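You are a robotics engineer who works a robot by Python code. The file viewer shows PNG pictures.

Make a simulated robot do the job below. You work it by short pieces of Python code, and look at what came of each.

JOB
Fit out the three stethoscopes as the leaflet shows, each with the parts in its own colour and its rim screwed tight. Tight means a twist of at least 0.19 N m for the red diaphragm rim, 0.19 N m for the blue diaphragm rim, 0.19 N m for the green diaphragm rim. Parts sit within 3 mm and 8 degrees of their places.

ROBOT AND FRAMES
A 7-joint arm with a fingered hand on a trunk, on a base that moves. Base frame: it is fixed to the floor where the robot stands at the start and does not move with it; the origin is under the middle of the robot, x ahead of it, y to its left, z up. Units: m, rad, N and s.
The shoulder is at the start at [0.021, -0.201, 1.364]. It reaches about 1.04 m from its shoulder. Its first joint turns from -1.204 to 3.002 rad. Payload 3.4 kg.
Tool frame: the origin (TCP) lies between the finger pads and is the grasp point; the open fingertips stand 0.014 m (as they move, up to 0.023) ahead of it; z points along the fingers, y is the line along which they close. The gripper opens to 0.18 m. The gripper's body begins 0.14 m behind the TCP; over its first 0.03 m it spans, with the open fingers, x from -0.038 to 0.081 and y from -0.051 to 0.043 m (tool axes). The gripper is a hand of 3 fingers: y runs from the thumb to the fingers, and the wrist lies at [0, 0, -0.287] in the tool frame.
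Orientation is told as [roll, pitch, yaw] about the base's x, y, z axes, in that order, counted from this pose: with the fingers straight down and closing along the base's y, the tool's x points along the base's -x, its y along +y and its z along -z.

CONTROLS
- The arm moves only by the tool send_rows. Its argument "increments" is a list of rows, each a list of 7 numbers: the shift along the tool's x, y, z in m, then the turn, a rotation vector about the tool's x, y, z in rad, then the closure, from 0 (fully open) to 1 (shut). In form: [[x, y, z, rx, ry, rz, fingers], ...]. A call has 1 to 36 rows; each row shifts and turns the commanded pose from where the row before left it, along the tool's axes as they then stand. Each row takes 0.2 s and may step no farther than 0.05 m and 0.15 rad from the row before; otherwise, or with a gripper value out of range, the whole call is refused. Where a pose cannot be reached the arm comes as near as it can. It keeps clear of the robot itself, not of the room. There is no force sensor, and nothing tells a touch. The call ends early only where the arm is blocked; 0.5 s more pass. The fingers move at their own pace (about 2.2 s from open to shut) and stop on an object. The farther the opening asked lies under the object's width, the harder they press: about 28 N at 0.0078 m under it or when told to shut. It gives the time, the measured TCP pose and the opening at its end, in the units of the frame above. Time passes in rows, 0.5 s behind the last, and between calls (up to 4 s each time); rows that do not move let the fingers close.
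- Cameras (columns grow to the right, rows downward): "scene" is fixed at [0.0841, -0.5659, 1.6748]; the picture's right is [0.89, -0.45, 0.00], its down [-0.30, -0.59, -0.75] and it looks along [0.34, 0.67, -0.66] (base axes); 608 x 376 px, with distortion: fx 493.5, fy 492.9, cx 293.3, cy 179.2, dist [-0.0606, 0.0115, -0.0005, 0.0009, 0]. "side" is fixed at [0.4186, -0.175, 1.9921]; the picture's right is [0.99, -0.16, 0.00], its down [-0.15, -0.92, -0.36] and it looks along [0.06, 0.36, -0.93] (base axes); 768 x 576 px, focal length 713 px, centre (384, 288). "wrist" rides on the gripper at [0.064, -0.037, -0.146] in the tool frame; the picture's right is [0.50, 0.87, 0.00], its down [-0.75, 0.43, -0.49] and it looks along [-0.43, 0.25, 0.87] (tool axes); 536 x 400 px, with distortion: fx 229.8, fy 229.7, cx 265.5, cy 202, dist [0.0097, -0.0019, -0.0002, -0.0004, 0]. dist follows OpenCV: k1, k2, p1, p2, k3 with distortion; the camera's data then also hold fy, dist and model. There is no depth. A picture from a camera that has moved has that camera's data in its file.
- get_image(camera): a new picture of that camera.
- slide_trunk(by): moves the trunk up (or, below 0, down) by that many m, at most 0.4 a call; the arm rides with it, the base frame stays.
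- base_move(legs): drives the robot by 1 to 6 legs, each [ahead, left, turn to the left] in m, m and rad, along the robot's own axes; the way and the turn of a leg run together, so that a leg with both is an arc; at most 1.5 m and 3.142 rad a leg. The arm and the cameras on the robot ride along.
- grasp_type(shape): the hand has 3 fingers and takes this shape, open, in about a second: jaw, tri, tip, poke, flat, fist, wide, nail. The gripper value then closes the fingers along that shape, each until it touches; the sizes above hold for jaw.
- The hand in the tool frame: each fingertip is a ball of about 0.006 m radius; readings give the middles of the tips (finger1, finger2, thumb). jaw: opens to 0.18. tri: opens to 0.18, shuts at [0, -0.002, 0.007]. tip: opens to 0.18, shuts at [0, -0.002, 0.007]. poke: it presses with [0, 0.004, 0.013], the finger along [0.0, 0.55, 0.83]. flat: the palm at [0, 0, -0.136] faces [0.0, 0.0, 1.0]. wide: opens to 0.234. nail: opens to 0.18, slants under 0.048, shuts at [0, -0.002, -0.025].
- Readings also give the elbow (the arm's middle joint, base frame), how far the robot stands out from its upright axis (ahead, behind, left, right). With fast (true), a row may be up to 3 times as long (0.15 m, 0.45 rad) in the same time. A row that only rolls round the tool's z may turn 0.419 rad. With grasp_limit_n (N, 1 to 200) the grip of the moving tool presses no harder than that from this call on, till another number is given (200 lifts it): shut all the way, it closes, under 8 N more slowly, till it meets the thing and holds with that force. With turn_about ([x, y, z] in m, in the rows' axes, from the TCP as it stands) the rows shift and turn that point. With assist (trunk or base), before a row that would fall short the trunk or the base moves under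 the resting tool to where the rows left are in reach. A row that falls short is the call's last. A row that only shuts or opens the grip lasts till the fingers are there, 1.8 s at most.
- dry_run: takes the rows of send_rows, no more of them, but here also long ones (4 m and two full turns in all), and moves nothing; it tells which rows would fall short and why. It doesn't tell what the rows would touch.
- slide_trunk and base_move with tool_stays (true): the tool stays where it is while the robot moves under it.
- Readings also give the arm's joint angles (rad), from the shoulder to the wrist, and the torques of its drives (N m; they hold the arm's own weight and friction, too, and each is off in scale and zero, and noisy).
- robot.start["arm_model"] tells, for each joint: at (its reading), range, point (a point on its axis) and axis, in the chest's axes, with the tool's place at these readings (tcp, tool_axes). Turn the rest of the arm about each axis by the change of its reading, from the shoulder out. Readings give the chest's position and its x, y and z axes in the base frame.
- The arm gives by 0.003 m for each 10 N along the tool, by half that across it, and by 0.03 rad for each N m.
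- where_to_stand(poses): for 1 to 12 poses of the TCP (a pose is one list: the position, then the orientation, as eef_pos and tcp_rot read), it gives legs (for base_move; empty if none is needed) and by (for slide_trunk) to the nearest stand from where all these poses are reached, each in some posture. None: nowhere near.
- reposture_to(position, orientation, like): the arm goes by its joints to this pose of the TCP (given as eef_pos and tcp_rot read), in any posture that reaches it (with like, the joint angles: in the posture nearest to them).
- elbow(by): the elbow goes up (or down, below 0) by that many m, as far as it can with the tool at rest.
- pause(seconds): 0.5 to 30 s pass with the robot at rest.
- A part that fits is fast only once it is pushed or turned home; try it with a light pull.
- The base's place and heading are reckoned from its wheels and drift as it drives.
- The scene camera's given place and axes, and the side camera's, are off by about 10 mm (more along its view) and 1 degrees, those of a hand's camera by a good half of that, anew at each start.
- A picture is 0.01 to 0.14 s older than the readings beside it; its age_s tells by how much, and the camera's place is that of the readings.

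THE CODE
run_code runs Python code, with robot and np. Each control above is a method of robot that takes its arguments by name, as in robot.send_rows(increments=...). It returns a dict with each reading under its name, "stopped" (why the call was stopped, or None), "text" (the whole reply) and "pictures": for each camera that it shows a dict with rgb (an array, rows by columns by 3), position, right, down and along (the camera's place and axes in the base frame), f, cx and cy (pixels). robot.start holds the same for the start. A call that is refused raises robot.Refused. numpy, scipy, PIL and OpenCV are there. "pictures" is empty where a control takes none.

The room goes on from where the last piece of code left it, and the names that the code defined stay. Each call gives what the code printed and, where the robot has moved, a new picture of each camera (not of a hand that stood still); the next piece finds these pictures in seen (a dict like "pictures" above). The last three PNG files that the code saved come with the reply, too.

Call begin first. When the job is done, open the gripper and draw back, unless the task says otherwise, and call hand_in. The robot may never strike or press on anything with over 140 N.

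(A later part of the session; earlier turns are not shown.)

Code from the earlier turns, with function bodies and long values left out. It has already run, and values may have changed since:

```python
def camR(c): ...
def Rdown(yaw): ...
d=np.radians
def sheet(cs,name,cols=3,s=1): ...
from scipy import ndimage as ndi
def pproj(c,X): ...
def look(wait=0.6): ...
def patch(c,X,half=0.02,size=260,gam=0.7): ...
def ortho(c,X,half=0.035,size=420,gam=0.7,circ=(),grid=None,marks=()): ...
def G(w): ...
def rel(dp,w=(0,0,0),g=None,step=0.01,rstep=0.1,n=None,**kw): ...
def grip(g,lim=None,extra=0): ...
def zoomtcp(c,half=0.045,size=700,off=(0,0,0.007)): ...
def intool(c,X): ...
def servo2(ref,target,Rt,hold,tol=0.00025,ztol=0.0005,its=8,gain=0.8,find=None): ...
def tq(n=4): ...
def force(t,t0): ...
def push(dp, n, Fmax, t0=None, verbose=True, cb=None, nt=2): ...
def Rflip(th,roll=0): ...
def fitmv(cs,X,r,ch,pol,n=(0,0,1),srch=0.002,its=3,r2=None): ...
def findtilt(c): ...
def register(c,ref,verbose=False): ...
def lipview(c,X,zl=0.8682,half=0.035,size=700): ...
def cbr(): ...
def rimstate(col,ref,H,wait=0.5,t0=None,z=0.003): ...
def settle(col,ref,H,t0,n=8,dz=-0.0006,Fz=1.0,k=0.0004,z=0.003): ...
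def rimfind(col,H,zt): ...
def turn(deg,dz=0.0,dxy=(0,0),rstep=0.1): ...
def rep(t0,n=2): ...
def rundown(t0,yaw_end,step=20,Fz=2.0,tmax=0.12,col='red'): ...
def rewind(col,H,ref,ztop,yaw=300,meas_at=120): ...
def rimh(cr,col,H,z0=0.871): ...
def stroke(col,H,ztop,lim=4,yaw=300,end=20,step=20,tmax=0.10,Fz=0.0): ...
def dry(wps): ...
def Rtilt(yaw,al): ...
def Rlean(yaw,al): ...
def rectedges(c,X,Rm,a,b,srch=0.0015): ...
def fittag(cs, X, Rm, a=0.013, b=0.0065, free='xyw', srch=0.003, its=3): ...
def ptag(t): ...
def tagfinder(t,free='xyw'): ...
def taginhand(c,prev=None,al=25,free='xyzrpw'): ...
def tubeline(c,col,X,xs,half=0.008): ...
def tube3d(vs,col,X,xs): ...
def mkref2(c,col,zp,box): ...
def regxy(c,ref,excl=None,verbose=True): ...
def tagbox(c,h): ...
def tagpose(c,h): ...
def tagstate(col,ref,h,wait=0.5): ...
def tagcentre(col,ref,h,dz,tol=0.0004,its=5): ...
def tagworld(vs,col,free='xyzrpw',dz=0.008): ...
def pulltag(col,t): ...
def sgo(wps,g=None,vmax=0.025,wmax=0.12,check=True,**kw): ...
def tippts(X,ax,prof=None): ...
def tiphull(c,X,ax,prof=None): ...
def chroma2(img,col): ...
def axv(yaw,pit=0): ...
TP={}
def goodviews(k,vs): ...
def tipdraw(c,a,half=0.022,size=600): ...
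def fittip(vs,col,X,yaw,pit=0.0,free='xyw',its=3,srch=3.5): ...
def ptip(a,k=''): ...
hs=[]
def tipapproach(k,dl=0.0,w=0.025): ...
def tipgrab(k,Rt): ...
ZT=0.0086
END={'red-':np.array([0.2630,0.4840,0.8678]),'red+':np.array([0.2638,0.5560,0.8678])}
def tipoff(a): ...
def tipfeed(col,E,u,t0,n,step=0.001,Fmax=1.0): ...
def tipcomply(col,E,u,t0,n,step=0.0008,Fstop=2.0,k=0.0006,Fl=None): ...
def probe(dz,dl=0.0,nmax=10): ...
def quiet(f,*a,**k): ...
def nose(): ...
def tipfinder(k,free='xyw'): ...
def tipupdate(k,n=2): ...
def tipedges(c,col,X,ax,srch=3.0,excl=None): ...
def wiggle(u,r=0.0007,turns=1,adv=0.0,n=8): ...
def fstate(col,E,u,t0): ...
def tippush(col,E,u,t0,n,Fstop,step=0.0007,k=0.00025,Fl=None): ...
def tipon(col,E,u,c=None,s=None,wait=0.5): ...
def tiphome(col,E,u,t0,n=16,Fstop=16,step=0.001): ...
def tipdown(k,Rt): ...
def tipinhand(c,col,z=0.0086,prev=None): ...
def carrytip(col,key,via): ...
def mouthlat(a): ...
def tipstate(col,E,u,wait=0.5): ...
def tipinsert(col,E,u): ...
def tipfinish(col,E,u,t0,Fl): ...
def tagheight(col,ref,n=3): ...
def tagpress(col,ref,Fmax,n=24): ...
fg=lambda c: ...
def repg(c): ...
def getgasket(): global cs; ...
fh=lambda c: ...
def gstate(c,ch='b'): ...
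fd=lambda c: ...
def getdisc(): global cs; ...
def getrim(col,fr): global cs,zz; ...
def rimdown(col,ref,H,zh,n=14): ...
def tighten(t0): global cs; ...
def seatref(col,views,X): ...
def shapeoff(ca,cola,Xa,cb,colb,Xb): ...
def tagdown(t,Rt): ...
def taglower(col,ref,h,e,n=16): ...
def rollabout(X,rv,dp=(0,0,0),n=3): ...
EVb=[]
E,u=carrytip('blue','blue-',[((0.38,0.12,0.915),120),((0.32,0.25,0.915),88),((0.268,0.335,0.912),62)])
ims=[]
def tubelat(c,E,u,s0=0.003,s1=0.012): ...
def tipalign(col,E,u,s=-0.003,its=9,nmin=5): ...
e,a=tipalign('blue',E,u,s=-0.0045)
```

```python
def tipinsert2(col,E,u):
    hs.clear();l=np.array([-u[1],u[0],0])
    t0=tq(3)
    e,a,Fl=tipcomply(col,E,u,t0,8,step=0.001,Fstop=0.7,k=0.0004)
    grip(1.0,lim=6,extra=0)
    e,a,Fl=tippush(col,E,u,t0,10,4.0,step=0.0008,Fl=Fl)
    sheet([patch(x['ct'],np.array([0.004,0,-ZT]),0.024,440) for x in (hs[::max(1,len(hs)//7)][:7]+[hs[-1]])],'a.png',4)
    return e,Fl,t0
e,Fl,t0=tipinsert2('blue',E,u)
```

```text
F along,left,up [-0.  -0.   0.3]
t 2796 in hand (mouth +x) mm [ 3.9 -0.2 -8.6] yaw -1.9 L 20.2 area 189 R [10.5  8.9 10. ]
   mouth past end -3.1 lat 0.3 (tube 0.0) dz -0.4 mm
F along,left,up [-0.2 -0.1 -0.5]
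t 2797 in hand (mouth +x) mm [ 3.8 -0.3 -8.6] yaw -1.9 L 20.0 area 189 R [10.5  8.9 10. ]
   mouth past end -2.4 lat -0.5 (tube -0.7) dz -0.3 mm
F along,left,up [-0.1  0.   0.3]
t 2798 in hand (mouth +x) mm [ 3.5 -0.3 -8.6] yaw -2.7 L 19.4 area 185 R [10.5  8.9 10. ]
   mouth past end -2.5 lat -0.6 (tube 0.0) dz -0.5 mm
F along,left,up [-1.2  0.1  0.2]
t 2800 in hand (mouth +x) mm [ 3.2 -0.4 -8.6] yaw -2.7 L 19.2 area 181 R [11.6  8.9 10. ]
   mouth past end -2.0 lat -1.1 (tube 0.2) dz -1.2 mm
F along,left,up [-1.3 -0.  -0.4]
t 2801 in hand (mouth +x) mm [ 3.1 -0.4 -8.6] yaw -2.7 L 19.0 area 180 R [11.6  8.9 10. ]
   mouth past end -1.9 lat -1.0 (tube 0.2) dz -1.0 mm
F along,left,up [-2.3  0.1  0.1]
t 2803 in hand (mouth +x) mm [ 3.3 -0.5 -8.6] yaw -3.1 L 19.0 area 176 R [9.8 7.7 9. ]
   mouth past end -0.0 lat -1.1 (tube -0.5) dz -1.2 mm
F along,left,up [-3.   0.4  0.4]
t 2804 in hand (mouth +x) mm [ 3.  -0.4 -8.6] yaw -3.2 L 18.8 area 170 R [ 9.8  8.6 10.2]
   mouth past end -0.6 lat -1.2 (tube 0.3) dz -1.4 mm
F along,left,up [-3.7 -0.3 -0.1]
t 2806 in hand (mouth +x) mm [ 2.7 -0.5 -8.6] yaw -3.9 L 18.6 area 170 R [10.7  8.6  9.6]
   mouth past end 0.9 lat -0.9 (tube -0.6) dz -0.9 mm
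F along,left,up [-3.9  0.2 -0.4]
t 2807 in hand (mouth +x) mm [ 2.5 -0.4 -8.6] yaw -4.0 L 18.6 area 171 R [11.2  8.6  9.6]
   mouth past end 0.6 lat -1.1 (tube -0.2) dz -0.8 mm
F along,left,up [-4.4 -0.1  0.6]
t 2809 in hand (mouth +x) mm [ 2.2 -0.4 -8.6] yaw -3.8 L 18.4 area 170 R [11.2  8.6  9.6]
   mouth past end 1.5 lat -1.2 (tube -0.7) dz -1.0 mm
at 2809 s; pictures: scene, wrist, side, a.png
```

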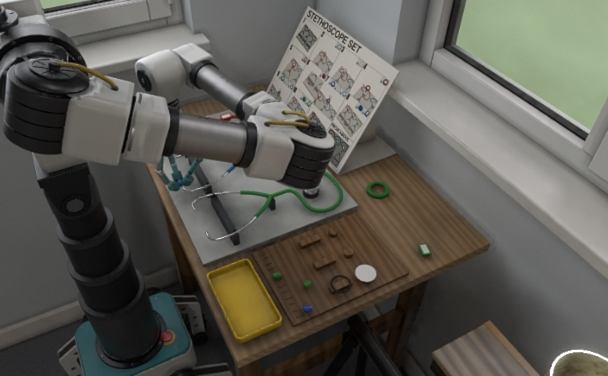

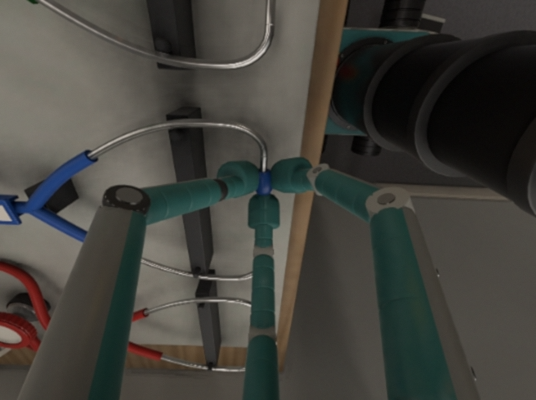

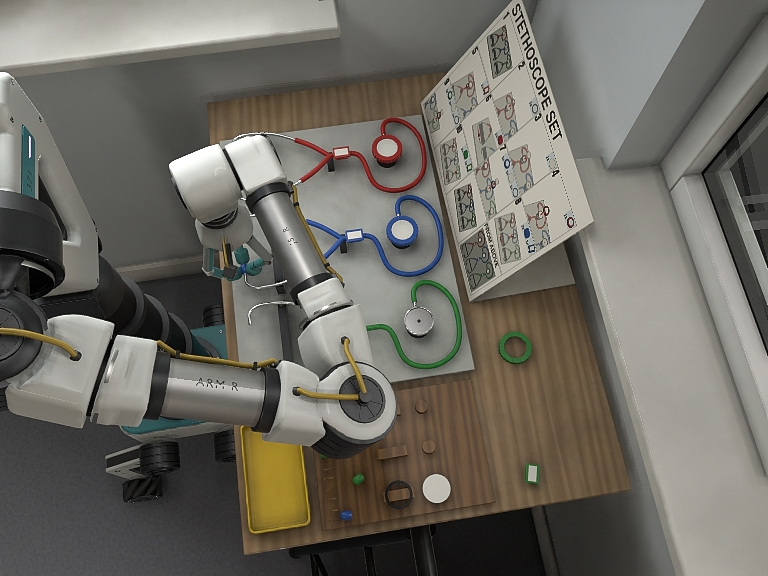

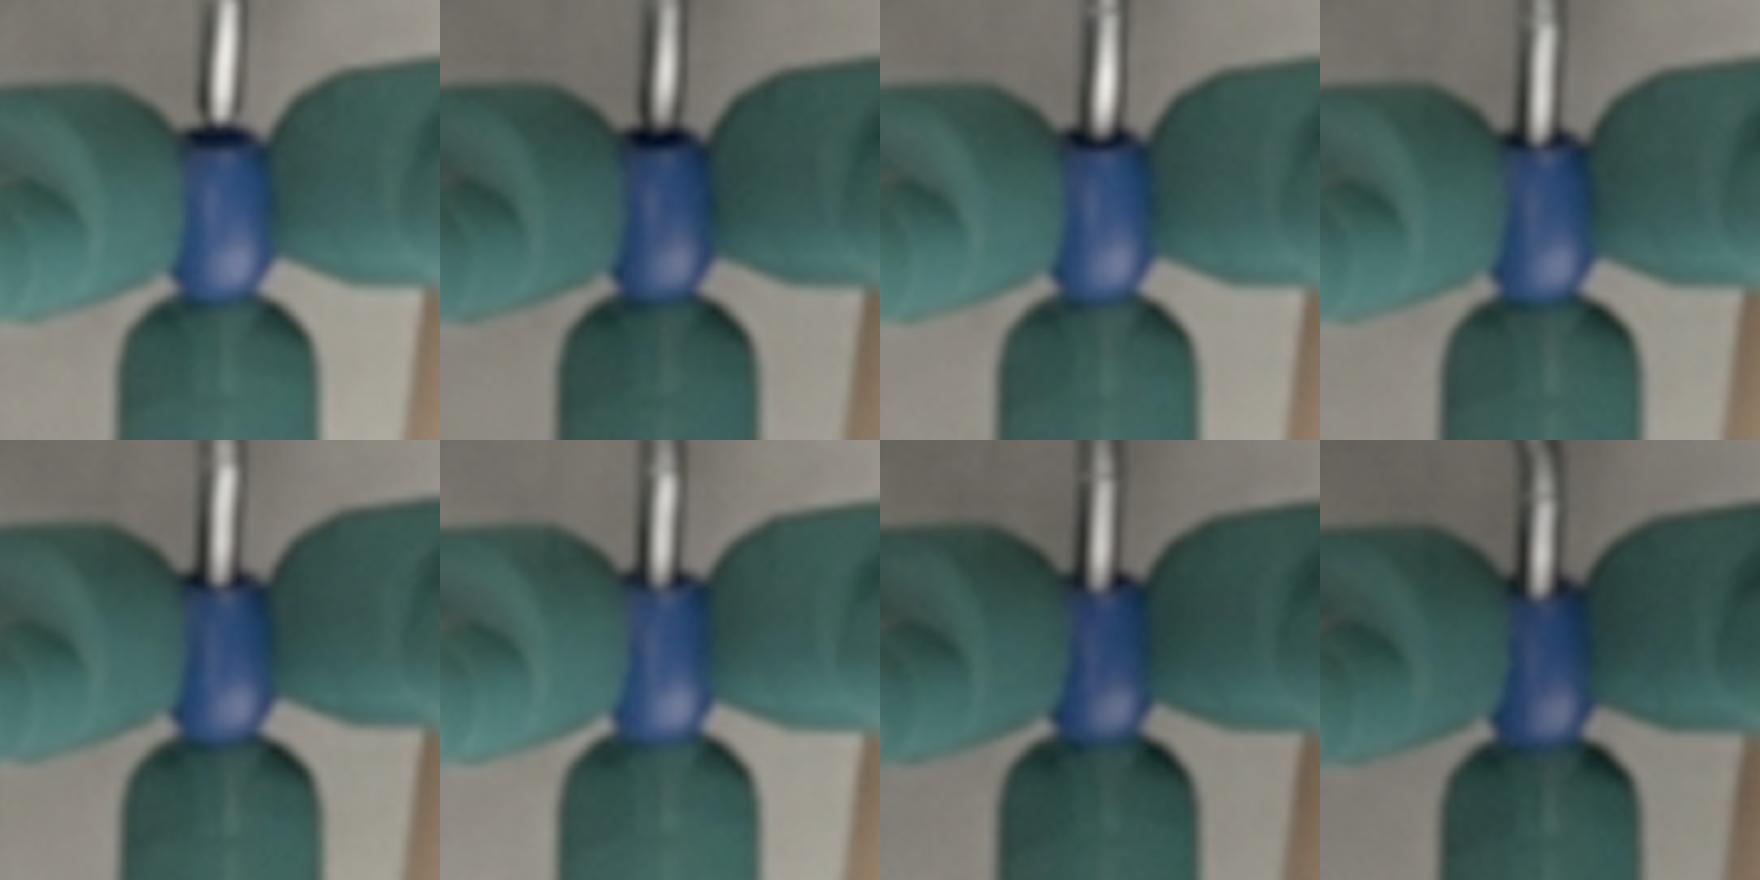

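```python
def tipfinish2(col,E,u,t0,Fl):
    l=np.array([-u[1],u[0],0])
    grip(1.0,lim=8)
    e,a,Fl=tippush(col,E,u,t0,8,6.8,step=0.0008,Fl=Fl)
    assert e[0]>0.001,'not on far enough'
    zs=np.mean([x['c']['P'][2] for x in hs[-6:]]);yl=np.mean([x['X'][1] for x in hs[-6:]])
    rel(-u*0.005,step=0.001)
    grip(G(0.023),lim=30,extra=1)
    a=tipon(col,E,u,s=None)
    dz=float(np.clip(E[2]+ZT-0.0006-zs,-0.0006,0.0006));print('dz',dz,'lat',yl+0.0003)
    rel(l*(yl+0.0003)+np.array([0,0,dz]));a=tipon(col,E,u);t0=tq(3)
    o=tiphome(col,E,u,t0,n=26,Fstop=13.0)
    rel(-u*0.012,step=0.001)
    grip(G(0.03),lim=5)
    rel([0,0,0.03],step=0.005)
    c=look();a=tipon(col,E,u,c)
    sheet([ortho(x['c'],E,0.025,440,grid=0.005) for x in (o[0],o[len(o)//2],o[-1],a)],'a.png',4)
tipfinish2('blue',E,u,t0,Fl)
```

```text
F along,left,up [-5.1 -0.6 -0.2]
t 2811 in hand (mouth +x) mm [ 2.5 -0.7 -8.6] yaw -3.3 L 18.6 area 166 R [11.2  8.1  9.6]
   mouth past end 1.8 lat -1.2 (tube -0.7) dz -0.8 mm
F along,left,up [-6.1 -0.1 -0.4]
t 2812 in hand (mouth +x) mm [ 2.4 -0.6 -8.6] yaw -3.7 L 18.4 area 165 R [11.2  8.5  9.7]
   mouth past end 1.7 lat -1.0 (tube -0.8) dz -1.3 mm
F along,left,up [-6.6 -0.   0.5]
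t 2814 in hand (mouth +x) mm [ 1.8 -0.7 -8.6] yaw -4.3 L 18.0 area 164 R [10.7  9.1  8.6]
   mouth past end 1.9 lat -1.3 (tube 0.2) dz -1.3 mm
F along,left,up [-7.9  0.7 -0.3]
t 2815 in hand (mouth +x) mm [ 1.6 -0.7 -8.6] yaw -4.4 L 18.0 area 162 R [10.7  9.1  8.6]
   mouth past end 2.6 lat -1.3 (tube -0.4) dz -1.2 mm
   tip centre vs tube end: along -5.3 lat -0.5 | rear finger along -21.7 lat -0.8 dz -0.0 | res 0.31 n 59 R [17.1 17.3 17.8]
dz 0.00038060951053775494 lat -0.0002943910256409977
   tip centre vs tube end: along -5.3 lat -0.5 | rear finger along -21.8 lat -0.8 dz -0.0 | res 0.33 n 59 R [17.1 17.3 17.8]
F [ 0.1 -0.  -0. ]   tip centre vs tube end: along -5.2 lat -0.5 | rear finger along -21.8 lat -0.8 dz -0.0 | res 0.28 n 58 R [17.1 17.3 17.8]
F [-0.1 -0.   0.3]   tip centre vs tube end: along -4.9 lat -0.3 | rear finger along -20.0 lat -1.1 dz -0.8 | res 0.35 n 56 R [17.1 17.3 17.8]
F [-0.1 -0.1 -0.5]   tip centre vs tube end: along -4.6 lat -0.7 | rear finger along -19.3 lat -1.0 dz -0.8 | res 0.31 n 57 R [17.1 17.3 17.8]
F [-0.1 -0.1 -0.3]   tip centre vs tube end: along -4.5 lat -0.6 | rear finger along -18.6 lat -0.8 dz -0.7 | res 0.33 n 58 R [17.1 17.3 17.8]
F [-0.1 -0.  -0.2]   tip centre vs tube end: along -4.8 lat -1.0 | rear finger along -17.6 lat -0.7 dz 0.7 | res 0.29 n 58 R [17.1 17.3 17.8]
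F [0.  0.  0.1]   tip centre vs tube end: along -5.0 lat -1.0 | rear finger along -15.6 lat -0.9 dz 0.1 | res 0.30 n 52 R [17.1 17.3 17.8]
F [-0.1 -0.1 -0.3]   tip centre vs tube end: along -5.1 lat -0.8 | rear finger along -15.3 lat -0.8 dz 0.2 | res 0.23 n 50 R [17.1 17.3 17.8]
F [-0.1 -0.1 -0. ]   tip centre vs tube end: along -4.7 lat -0.1 | rear finger along -14.6 lat -0.7 dz 0.5 | res 0.25 n 49 R [17.1 17.3 17.8]
F [-0.5 -0.1 -0.5]   tip centre vs tube end: along -4.5 lat -0.7 | rear finger along -14.2 lat -0.6 dz 0.2 | res 0.24 n 48 R [17.1 18.2 17.8]
F [-0.7 -0.1  1. ]   tip centre vs tube end: along -4.8 lat 0.1 | rear finger along -13.8 lat -0.4 dz 0.8 | res 0.23 n 46 R [17.1 18.7 17.8]
F [-2.  -0.2 -0.2]   tip centre vs tube end: along -3.9 lat -1.0 | rear finger along -13.5 lat -0.6 dz -0.3 | res 0.22 n 47 R [17.1 18.7 17.8]
F [-3.5  0.2  1.1]   tip centre vs tube end: along -3.9 lat -0.9 | rear finger along -13.1 lat -0.9 dz -1.1 | res 0.16 n 45 R [17.1 18.5 17.8]
F [-4.5 -0.2  0.5]   tip centre vs tube end: along -3.7 lat -0.7 | rear finger along -13.0 lat -0.3 dz -1.0 | res 0.21 n 45 R [17.1 18.5 17.8]
F [-6.2 -0.3  0.6]   tip centre vs tube end: along -4.2 lat -0.7 | rear finger along -12.2 lat -0.5 dz -1.2 | res 0.19 n 44 R [17.1 18.1 17.8]
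F [-7.2 -0.4  0.2]   tip centre vs tube end: along -4.1 lat -0.8 | rear finger along -12.1 lat -0.4 dz -0.7 | res 0.22 n 43 R [17.1 18.1 17.8]
F [-8.4 -0.3  0.9]   tip centre vs tube end: along -3.6 lat 0.0 | rear finger along -12.6 lat -0.7 dz -1.2 | res 0.24 n 44 R [17.1 18.6 17.8]
F [-9.4 -0.1  1. ]   tip centre vs tube end: along -2.6 lat -0.3 | rear finger along -11.6 lat -0.9 dz -1.0 | res 0.25 n 43 R [17.1 17.9 17.8]
F [-8.  -0.1  0.2]   tip centre vs tube end: along 1.9 lat 0.1 | rear finger along -12.1 lat -0.9 dz -0.8 | res 0.25 n 44 R [17.1 16.  17.8]
F [-8.  -0.3  1. ]   tip centre vs tube end: along 2.1 lat -0.1 | rear finger along -12.6 lat -0.5 dz -0.6 | res 0.24 n 44 R [17.1 18.4 17.8]
F [-7.6 -0.2  1.7]   tip centre vs tube end: along 1.5 lat -0.2 | rear finger along -12.2 lat -0.5 dz -1.1 | res 0.25 n 43 R [17.1 18.4 17.8]
F [-8.4 -0.4  0.4]   tip centre vs tube end: along 1.6 lat -0.2 | rear finger along -12.3 lat -0.4 dz -0.7 | res 0.27 n 43 R [17.1 18.4 17.8]
F [-10.   -0.1  -0. ]   tip centre vs tube end: along 0.9 lat -0.2 | rear finger along -11.7 lat -0.3 dz 0.2 | res 0.24 n 43 R [17.1 18.8 17.8]
F [-11.6  -0.3   0.5]   tip centre vs tube end: along 1.1 lat 0.1 | rear finger along -11.3 lat -0.0 dz 0.3 | res 0.19 n 41 R [17.1 18.8 17.8]
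F [-12.3  -0.4  -0.5]   tip centre vs tube end: along 2.2 lat -0.4 | rear finger along -11.4 lat 0.3 dz 0.2 | res 0.26 n 42 R [17.1 18.9 17.8]
F [-14.4  -0.    0.8]   tip centre vs tube end: along 2.0 lat -0.8 | rear finger along -12.5 lat 0.5 dz -0.5 | res 0.26 n 41 R [17.1 19.8 17.8]
   tip centre vs tube end: along 1.7 lat -0.1 | rear finger along -18.4 lat -0.8 dz 29.8 | res 0.22 n 58 R [21.5 20.8 22. ]
at 2866 s; pictures: scene, wrist, side, a.png
```

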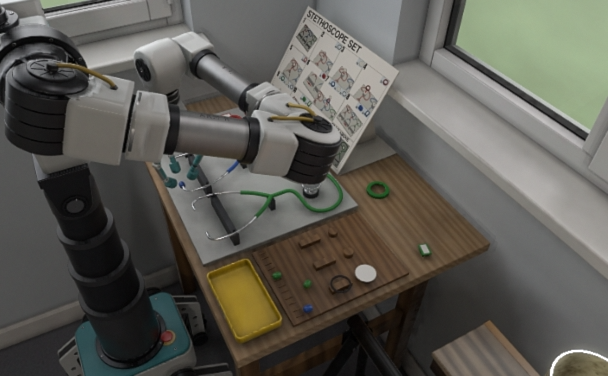

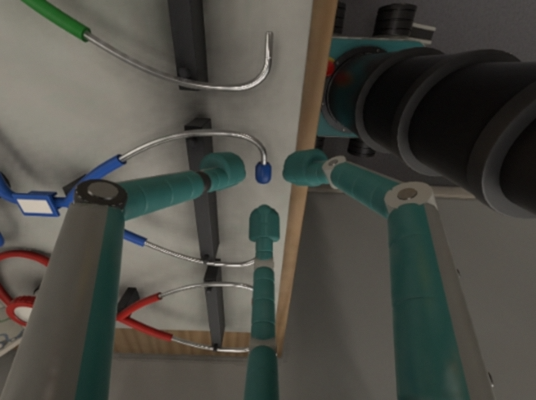

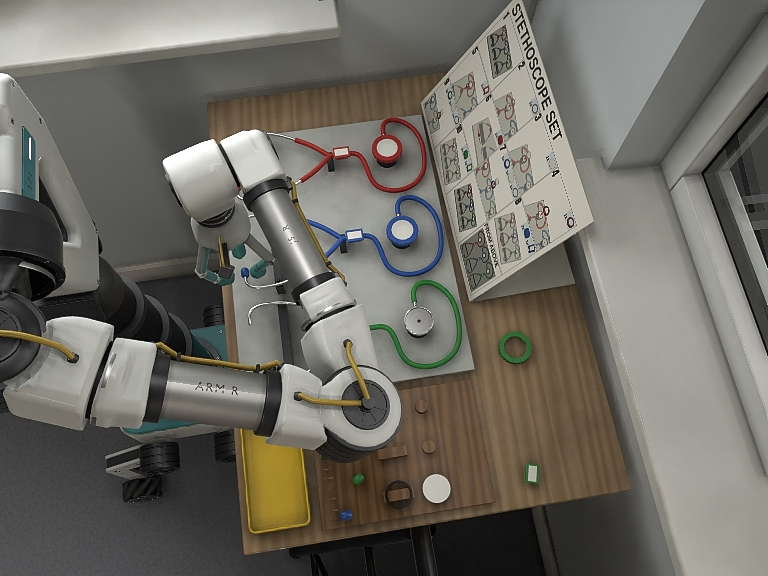

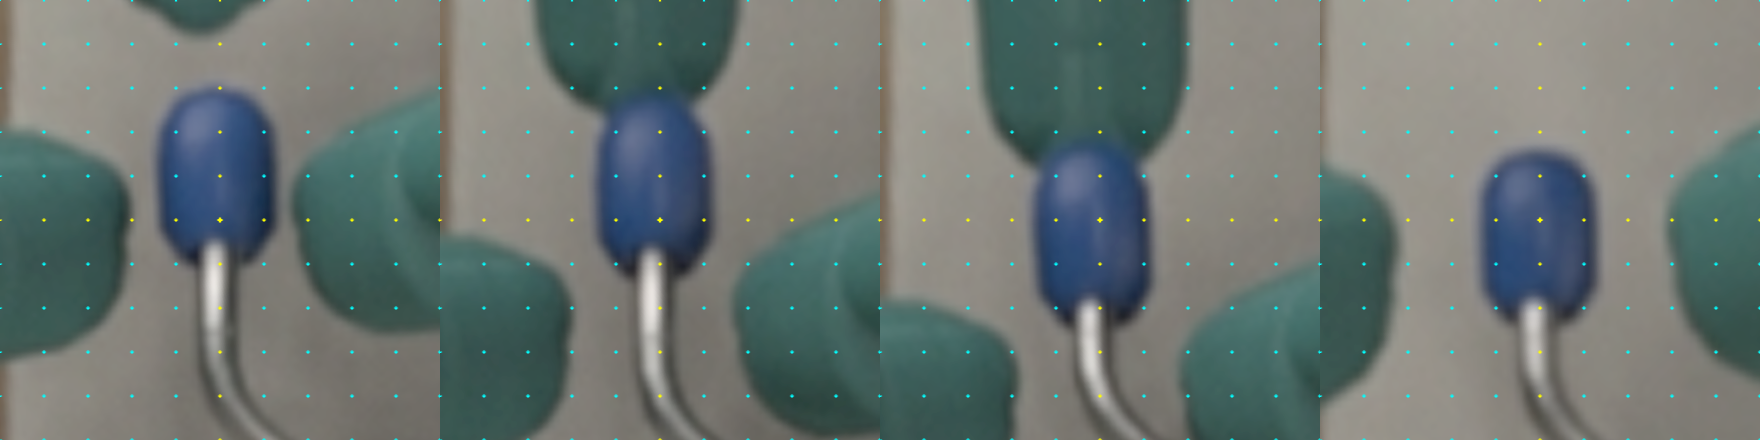

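```python
sgo([(np.array([0.29,0.31,0.925]),Rdown(d(85))),(np.array([0.36,0.1,0.92]),Rdown(d(130))),(np.array([0.372,-0.10,0.90]),Rdown(d(145)))],vmax=0.035)
Rt=tipapproach('b2',dl=0,w=0.024)
Rt=tipupdate('b2')
c=look();print((c['tips']@c['R'].T+c['P']),c['q'])
sheet([np.array(zoomtcp(c,0.06,700)),ortho(c,np.r_[TP['b2']['X'][:2],0.8346],0.06,700,grid=0.01)],'a.png',2)
```

```text
b2 [ 0.3724 -0.1022  0.8346] yaw -6.4 pit -0.0 res 0.23 n 61 bias 0.66
servo err mm [ -2.72  -1.38 -17.03] rot [-0.0003  0.0031  0.0051]
  b2 [ 0.372  -0.1023  0.8346] yaw -5.3 pit -0.0 res 0.20 n 64 bias 0.65
servo err mm [0.49 0.02 0.17] rot [-0.0007  0.0017  0.0049]
b2 [ 0.372  -0.1023  0.8346] yaw -6.8 pit -0.0 res 0.20 n 64 bias 0.64
[[ 0.3782 -0.119   0.8503]
 [ 0.3517 -0.1012  0.8508]
 [ 0.381  -0.0873  0.8501]] [ 1.262  1.531 -1.637  2.028 -1.77   1.229 -0.417]
at 2879 s; pictures: scene, wrist, side, a.png
```

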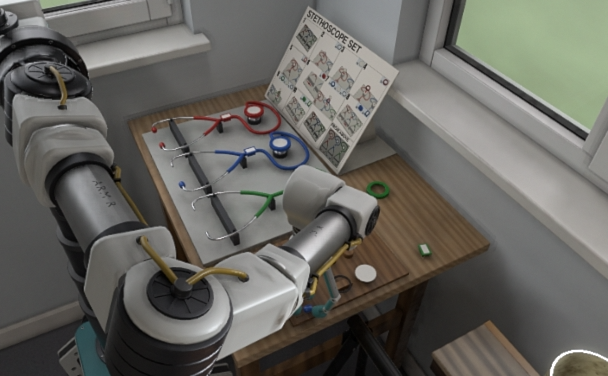

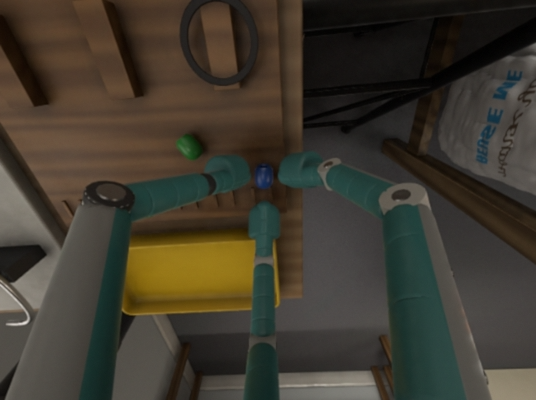

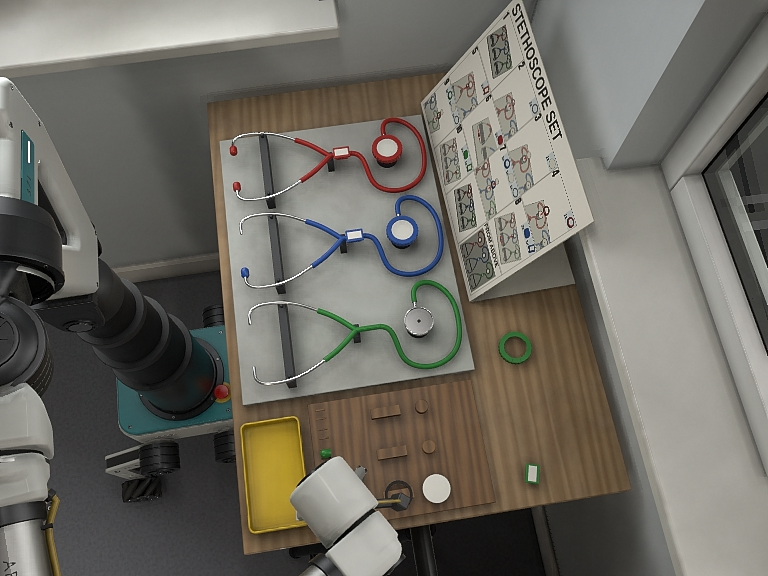

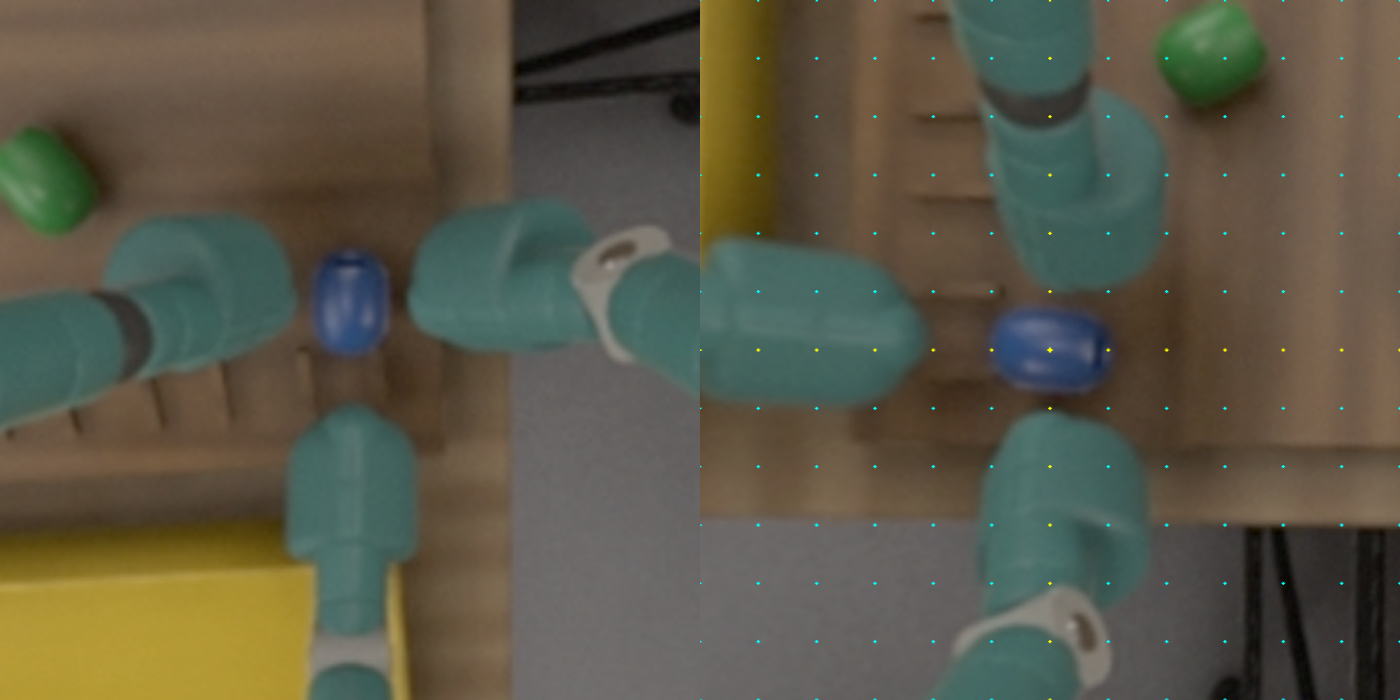

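```python
def tipdown(k,Rt):
    ax=axv(TP[k]['yaw']);l=np.array([-ax[1],ax[0],0]);off=-0.0016*ax+0.0002*l
    c,e=servo2(None,off+np.array([0,0,0.0035]),Rt,(0,0,0.007),tol=0.0005,ztol=0.001,its=5,gain=0.7,find=tipfinder(k))
    hit,t0,F=push([0,0,-0.0006],12,0.8)
    rel([0,0,max(F[2],0)/5000+0.0001]);print(force(tq(2),t0))
    c=look();X=tipfinder(k)(c);print('in tool',(intool(c,X)*1000).round(1));return c
a=tipgrab('b2',Rt)
grip(1.0,lim=3,extra=1);a=tipinhand(look(1),'blue')
sheet([patch(x['ct'],np.array([0,0,-ZT]),0.03,440) for x in (hs[0],hs[1],hs[3],hs[4])],'a.png',4)
```

```text
b2 [ 0.372  -0.1022  0.8346] yaw -6.4 pit -0.0 res 0.24 n 64 bias 0.65
servo err mm [ -0.16   0.4  -12.38] rot [-0.0006  0.0017 -0.025 ]
  b2 [ 0.3719 -0.1023  0.8346] yaw -6.4 pit -0.0 res 0.32 n 64 bias 0.84
servo err mm [-0.41  0.22  0.09] rot [-0.0019 -0.0016 -0.0064]
0 P [ 0.37   -0.1021  0.8456] F [-0.1 -0.2  0.3] t7 0.16 
1 P [ 0.37   -0.102   0.8456] F [ 0.   0.  -0.3] t7 0.11 
2 P [ 0.3706 -0.1033  0.844 ] F [-0.1 -0.2 -0.2] t7 0.15 
3 P [ 0.3706 -0.1033  0.844 ] F [ 0.  -0.  -0.2] t7 0.14 
4 P [ 0.3705 -0.1022  0.8434] F [0.  0.  0.1] t7 0.15 
5 P [ 0.3705 -0.1022  0.8434] F [-0.1 -0.1  0.1] t7 0.13 
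6 P [ 0.3704 -0.1028  0.843 ] F [ 0.4 -0.9  2.9] t7 0.18 
[ 0.7169 -0.3554  3.3113]
  b2 [ 0.3722 -0.1023  0.8346] yaw -7.4 pit -0.0 res 0.30 n 59 bias 0.88
in tool [ 1.2 -0.6  7.8]
TCP z 0.8423907930213028
t 2895 in hand (mouth +x) mm [ 0.7  0.1 -8.6] yaw -1.1 L 21.0 area 257 R [18.1 18.6 18.2]
t 2896 in hand (mouth +x) mm [ 1.2 -1.5 -8.6] yaw 0.3 L 20.8 area 248 R [13.7 12.7 11.7]
t 2898 in hand (mouth +x) mm [ 1.4 -1.7 -8.6] yaw 1.2 L 20.8 area 249 R [15.2 12.7 11.7]
t 2900 in hand (mouth +x) mm [ 1.3 -1.5 -8.6] yaw 0.1 L 21.0 area 251 R [13.5 12.7 11.7]
t 2901 in hand (mouth +x) mm [ 1.4 -1.6 -8.6] yaw 0.1 L 20.8 area 243 R [13.9 12.7 10.1]
at 2901 s; pictures: scene, wrist, side, a.png
```

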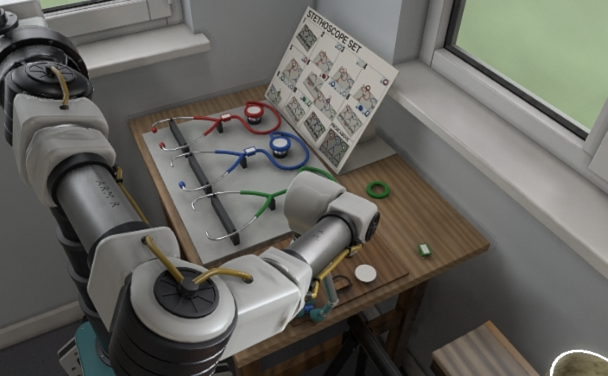

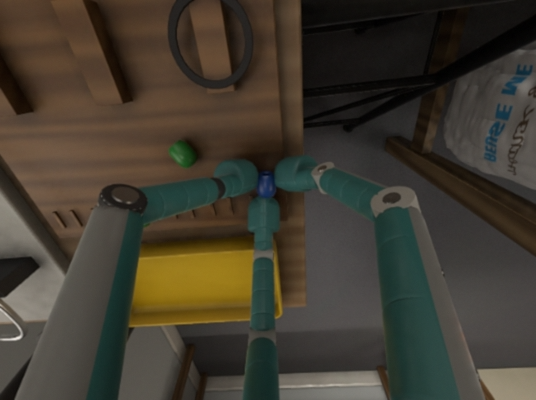

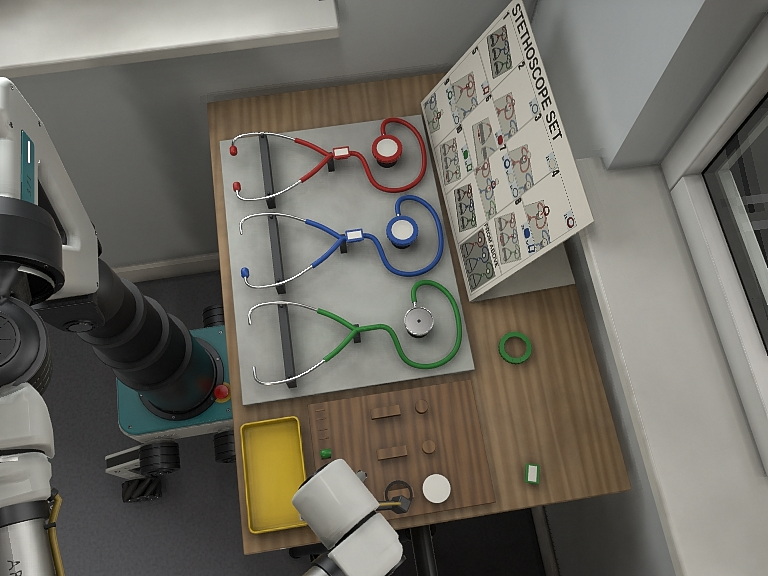

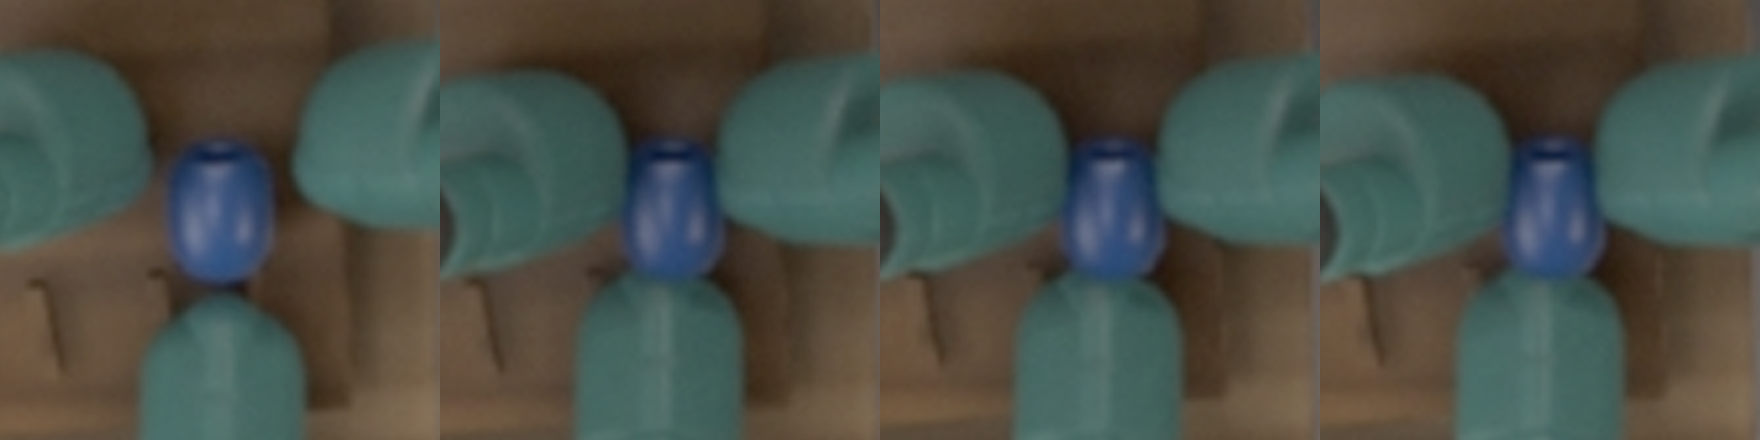

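```python
E,u=carrytip('blue','blue+',[((0.37,0.02,0.912),170),((0.33,0.2,0.915),210),((0.265,0.36,0.912),238)])
```

```text
t 2903 in hand (mouth +x) mm [ 1.1 -1.6 -8.6] yaw -0.7 L 20.2 area 228 R [13.7 12.4 12.5]
t 2906 in hand (mouth +x) mm [ 1.3 -1.  -8.6] yaw -0.1 L 20.2 area 222 R [13.7 12.1 12.5]
t 2910 in hand (mouth +x) mm [ 1.7 -1.2 -8.6] yaw 1.9 L 20.6 area 226 R [13.7 12.1 12.5]
t 2914 in hand (mouth +x) mm [ 1.8 -1.4 -8.6] yaw 0.9 L 19.6 area 217 R [13.4 12.1 12.5]
t 2918 in hand (mouth +x) mm [ 1.9 -1.6 -8.6] yaw 1.2 L 19.8 area 219 R [13.4 11.2 12.5]
   mouth past end -6.8 lat -5.8 (tube -0.8) dz -0.2 mm
   est [-6.8 -5.8 -0.2]
t 2919 in hand (mouth +x) mm [ 1.5 -1.5 -8.6] yaw -0.1 L 19.8 area 220 R [14.4 12.5 12.5]
   mouth past end -6.4 lat -0.0 (tube -0.6) dz 0.5 mm
   est [-6.2 -0.   0.3]
t 2920 in hand (mouth +x) mm [ 1.7 -1.4 -8.6] yaw 1.0 L 19.8 area 220 R [13.6 11.6 12.5]
   mouth past end -4.5 lat 0.3 (tube -0.7) dz -0.7 mm
   est [-4.5  0.1 -0.2]
t 2922 in hand (mouth +x) mm [ 1.7 -1.4 -8.6] yaw 0.6 L 19.8 area 220 R [13.6 11.6 12.5]
   mouth past end -6.5 lat 1.0 (tube -0.4) dz -0.1 mm
   est [-6.1  0.4 -0. ]
t 2923 in hand (mouth +x) mm [ 1.7 -1.4 -8.6] yaw 0.3 L 19.8 area 221 R [13.6 11.6 12.5]
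   mouth past end -4.7 lat -0.3 (tube -1.2) dz -0.5 mm
   est [-4.5  0.  -0.1]
at 2923 s; pictures: scene, wrist, side, a.png
```

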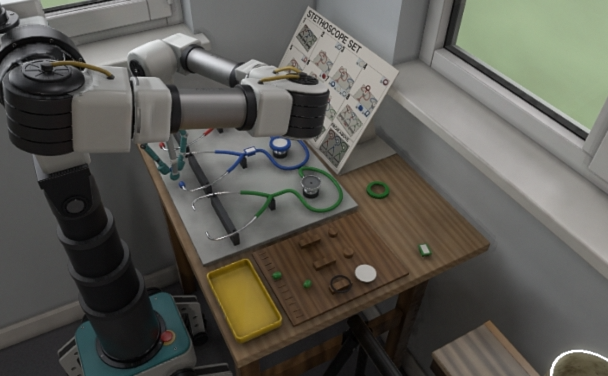

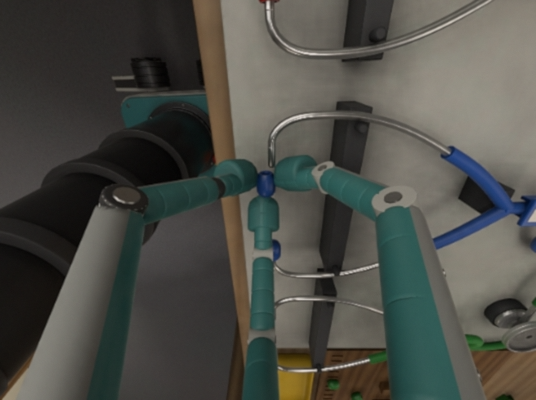

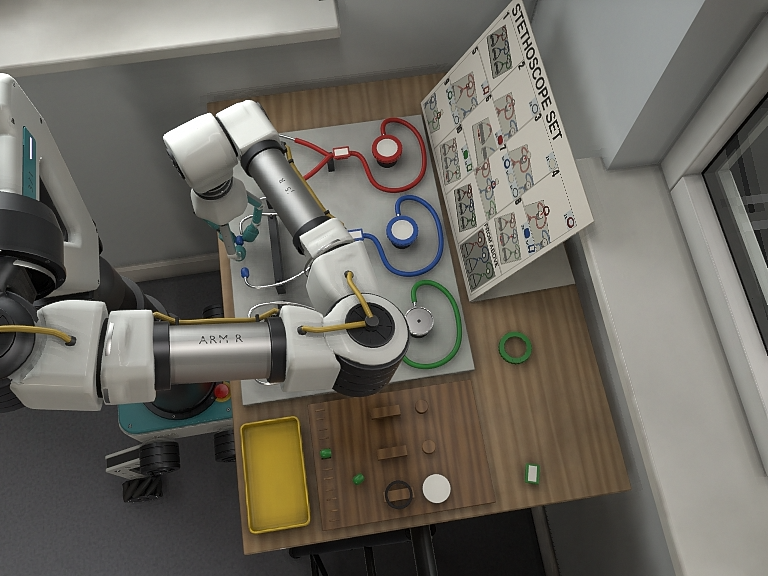

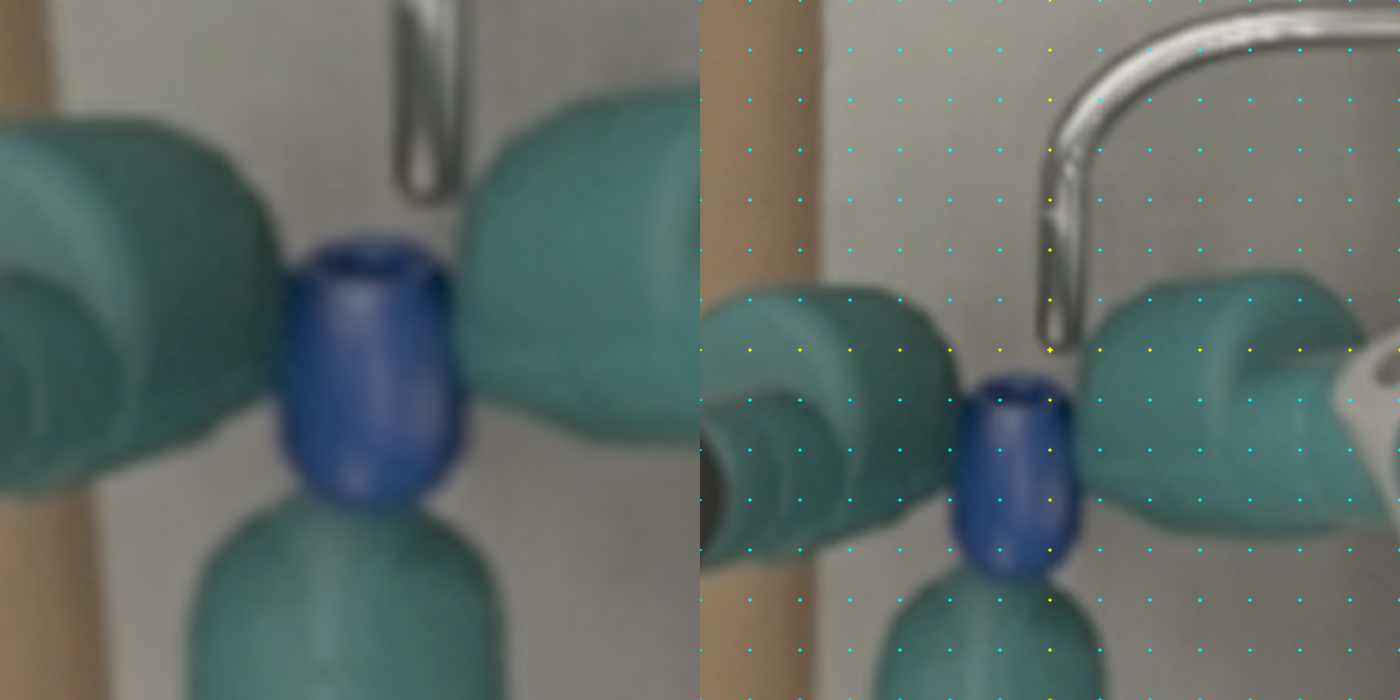

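```python
print([round(mouthlat(x)*1e3,1) for x in hs[-5:]])
mouthlat_old=mouthlat
def mouthlat(a):
    y0=a['X'][1]+np.sin(a['yaw'])*0.0085
    ct=a['ct'];xs=a['X'][0]+np.arange(0.006,0.0105,0.0002);ys=y0+np.arange(-0.0042,0.00421,0.0001)
    gx,gy=np.meshgrid(xs,ys,indexing='ij');uv=pproj((ct['position'],camR(ct)),np.c_[gx.ravel(),gy.ravel(),np.full(gx.size,-ZT)])
    V=ndi.map_coordinates(ct['rgb'].astype(float).mean(2),[uv[:,1],uv[:,0]],order=3).reshape(gx.shape)
    return y0
e,a=tipalign('blue',E,u,s=-0.0045)
sheet([patch(a['ct'],np.array([0.004,0,-ZT]),0.024,700),ortho(a['c'],E,0.035,700,grid=0.005)],'a.png',2)
```

```text
[np.float64(-6.2), np.float64(-6.3), np.float64(-6.1), np.float64(-5.6), np.float64(-6.0)]
t 2924 in hand (mouth +x) mm [ 1.7 -1.4 -8.6] yaw 0.5 L 19.8 area 221 R [13.6 11.6 12.5]
   mouth past end -4.7 lat 4.3 (tube -1.2) dz -0.4 mm
   est [-4.7  4.3 -0.4]
t 2925 in hand (mouth +x) mm [ 1.9 -2.1 -8.6] yaw 1.9 L 19.8 area 219 R [15.  11.7 11.8]
   mouth past end -6.1 lat -0.4 (tube -1.1) dz 0.8 mm
   est [-6.1 -0.2  0.4]
t 2926 in hand (mouth +x) mm [ 1.7 -1.9 -8.6] yaw 1.2 L 19.8 area 219 R [14.7 11.7 11.8]
   mouth past end -4.2 lat -0.4 (tube -0.3) dz -0.6 mm
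   est [-4.4 -0.1 -0.2]
t 2927 in hand (mouth +x) mm [ 1.7 -1.9 -8.6] yaw 1.2 L 19.8 area 219 R [14.3 11.7 11.8]
   mouth past end -5.9 lat 0.1 (tube 0.0) dz 0.9 mm
   est [-6.  -0.1  0.2]
t 2929 in hand (mouth +x) mm [ 1.5 -1.6 -8.6] yaw 1.0 L 19.8 area 219 R [14.3 11.7 11.8]
   mouth past end -4.5 lat 0.9 (tube -0.4) dz -1.2 mm
   est [-4.5  0.3 -0.2]
at 2929 s; pictures: scene, wrist, side, a.png
```

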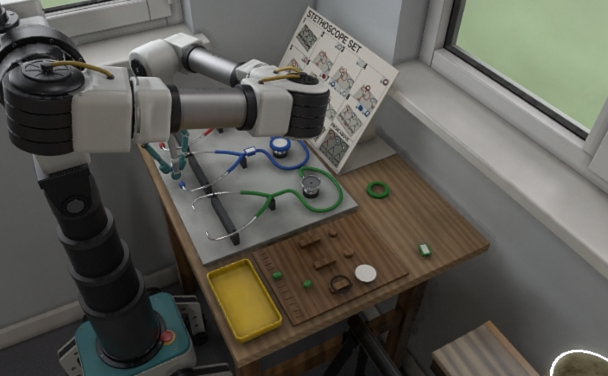

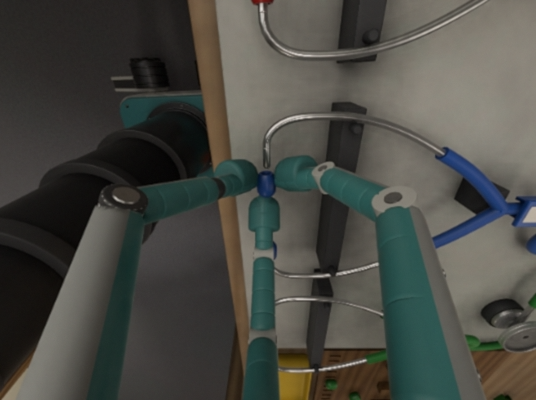

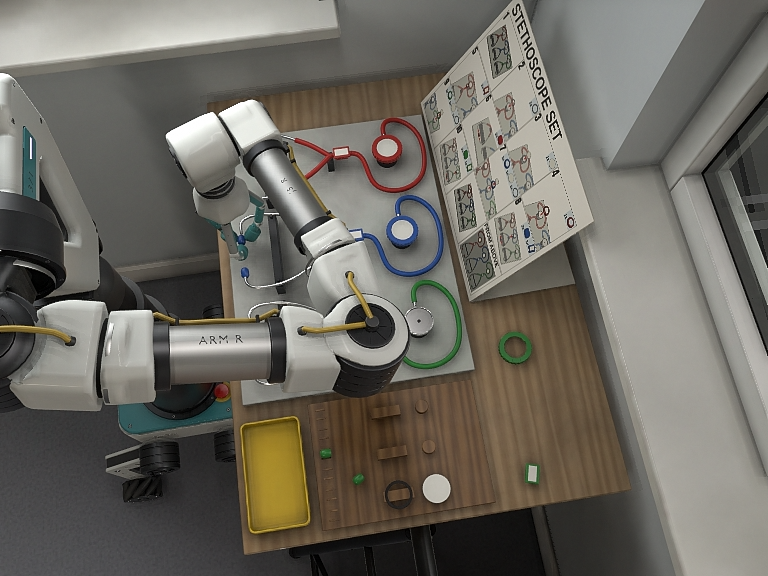

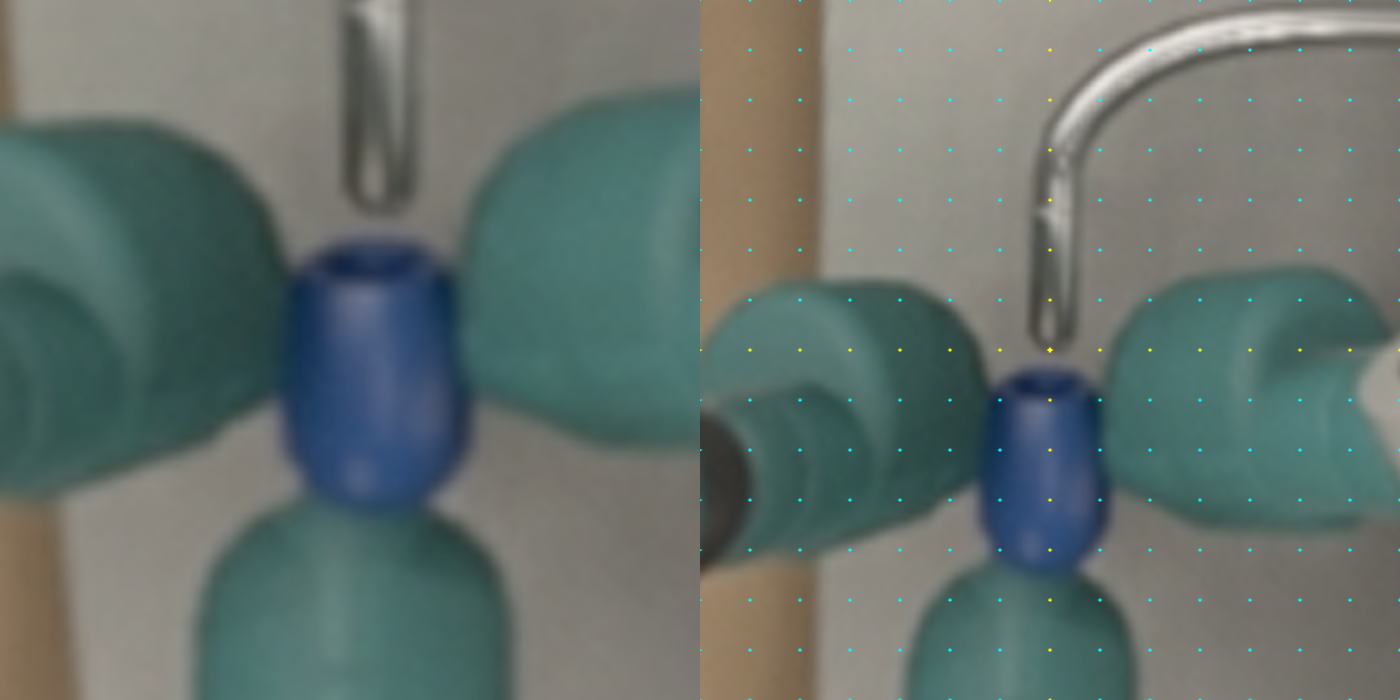

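```python
l=np.array([-u[1],u[0],0])
rel(-l*0.0006+np.array([0,0,-0.0004]))
e,Fl,t0=tipinsert2('blue',E,u)
```

```text
F along,left,up [ 0.  -0.1 -0.2]
t 2933 in hand (mouth +x) mm [ 1.8 -1.3 -8.6] yaw 1.3 L 19.6 area 220 R [13.6 11.3 12.5]
   mouth past end -3.3 lat 0.3 (tube -0.9) dz -1.0 mm
F along,left,up [ 0.1  0.  -0.1]
t 2935 in hand (mouth +x) mm [ 1.5 -1.3 -8.6] yaw 1.4 L 19.0 area 216 R [13.6 11.3 12.5]
   mouth past end -1.8 lat 0.3 (tube -1.3) dz -0.0 mm
F along,left,up [-0.1  0.  -0.2]
t 2936 in hand (mouth +x) mm [ 1.1 -1.7 -8.6] yaw 0.7 L 19.0 area 215 R [14.1 12.7 11.1]
   mouth past end -1.3 lat -0.9 (tube -1.5) dz 0.0 mm
F along,left,up [-1.   1.2 -0.8]
t 2938 in hand (mouth +x) mm [ 0.9 -1.5 -8.6] yaw 2.2 L 18.6 area 211 R [14.1 11.9 11.1]
   mouth past end -1.4 lat 0.1 (tube -1.1) dz -0.6 mm
F along,left,up [-1.8  0.1 -0.7]
t 2940 in hand (mouth +x) mm [ 1.1 -1.6 -8.6] yaw 1.8 L 18.6 area 207 R [14.  11.2 11.1]
   mouth past end -0.4 lat 0.0 (tube 0.1) dz -0.4 mm
F along,left,up [-2.  -0.3  0.2]
t 2941 in hand (mouth +x) mm [ 0.7 -1.8 -8.6] yaw 0.9 L 18.2 area 205 R [13.8 11.8 11.1]
   mouth past end -0.5 lat 0.2 (tube -0.9) dz -0.9 mm
F along,left,up [-2.2 -0.7 -0.2]
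t 2942 in hand (mouth +x) mm [ 0.6 -1.9 -8.6] yaw 0.7 L 18.4 area 205 R [13.8 10.5 11.1]
   mouth past end -0.2 lat 0.3 (tube -0.9) dz -0.6 mm
F along,left,up [-3.4 -0.4 -0.3]
t 2944 in hand (mouth +x) mm [ 0.2 -2.  -8.6] yaw 0.8 L 18.4 area 203 R [13.8 11.2 10.5]
   mouth past end 1.3 lat 0.2 (tube -0.8) dz -1.3 mm
F along,left,up [-3.4 -0.5  0.2]
t 2945 in hand (mouth +x) mm [ 0.2 -1.9 -8.6] yaw 0.9 L 18.4 area 204 R [13.8 11.2 10.5]
   mouth past end 1.4 lat 0.2 (tube -0.8) dz -1.3 mm
F along,left,up [-3.7  0.5 -1. ]
t 2946 in hand (mouth +x) mm [ 0.2 -1.8 -8.6] yaw 1.6 L 18.4 area 206 R [13.6 11.2 10.2]
   mouth past end 0.5 lat 0.2 (tube -0.4) dz -1.0 mm
F along,left,up [-5.1  0.7  0.5]
t 2948 in hand (mouth +x) mm [-0.2 -1.7 -8.6] yaw 1.3 L 18.4 area 204 R [14.  11.2 10.6]
   mouth past end 1.8 lat 0.3 (tube -1.2) dz -1.2 mm
at 2948 s; pictures: scene, wrist, side, a.png
```

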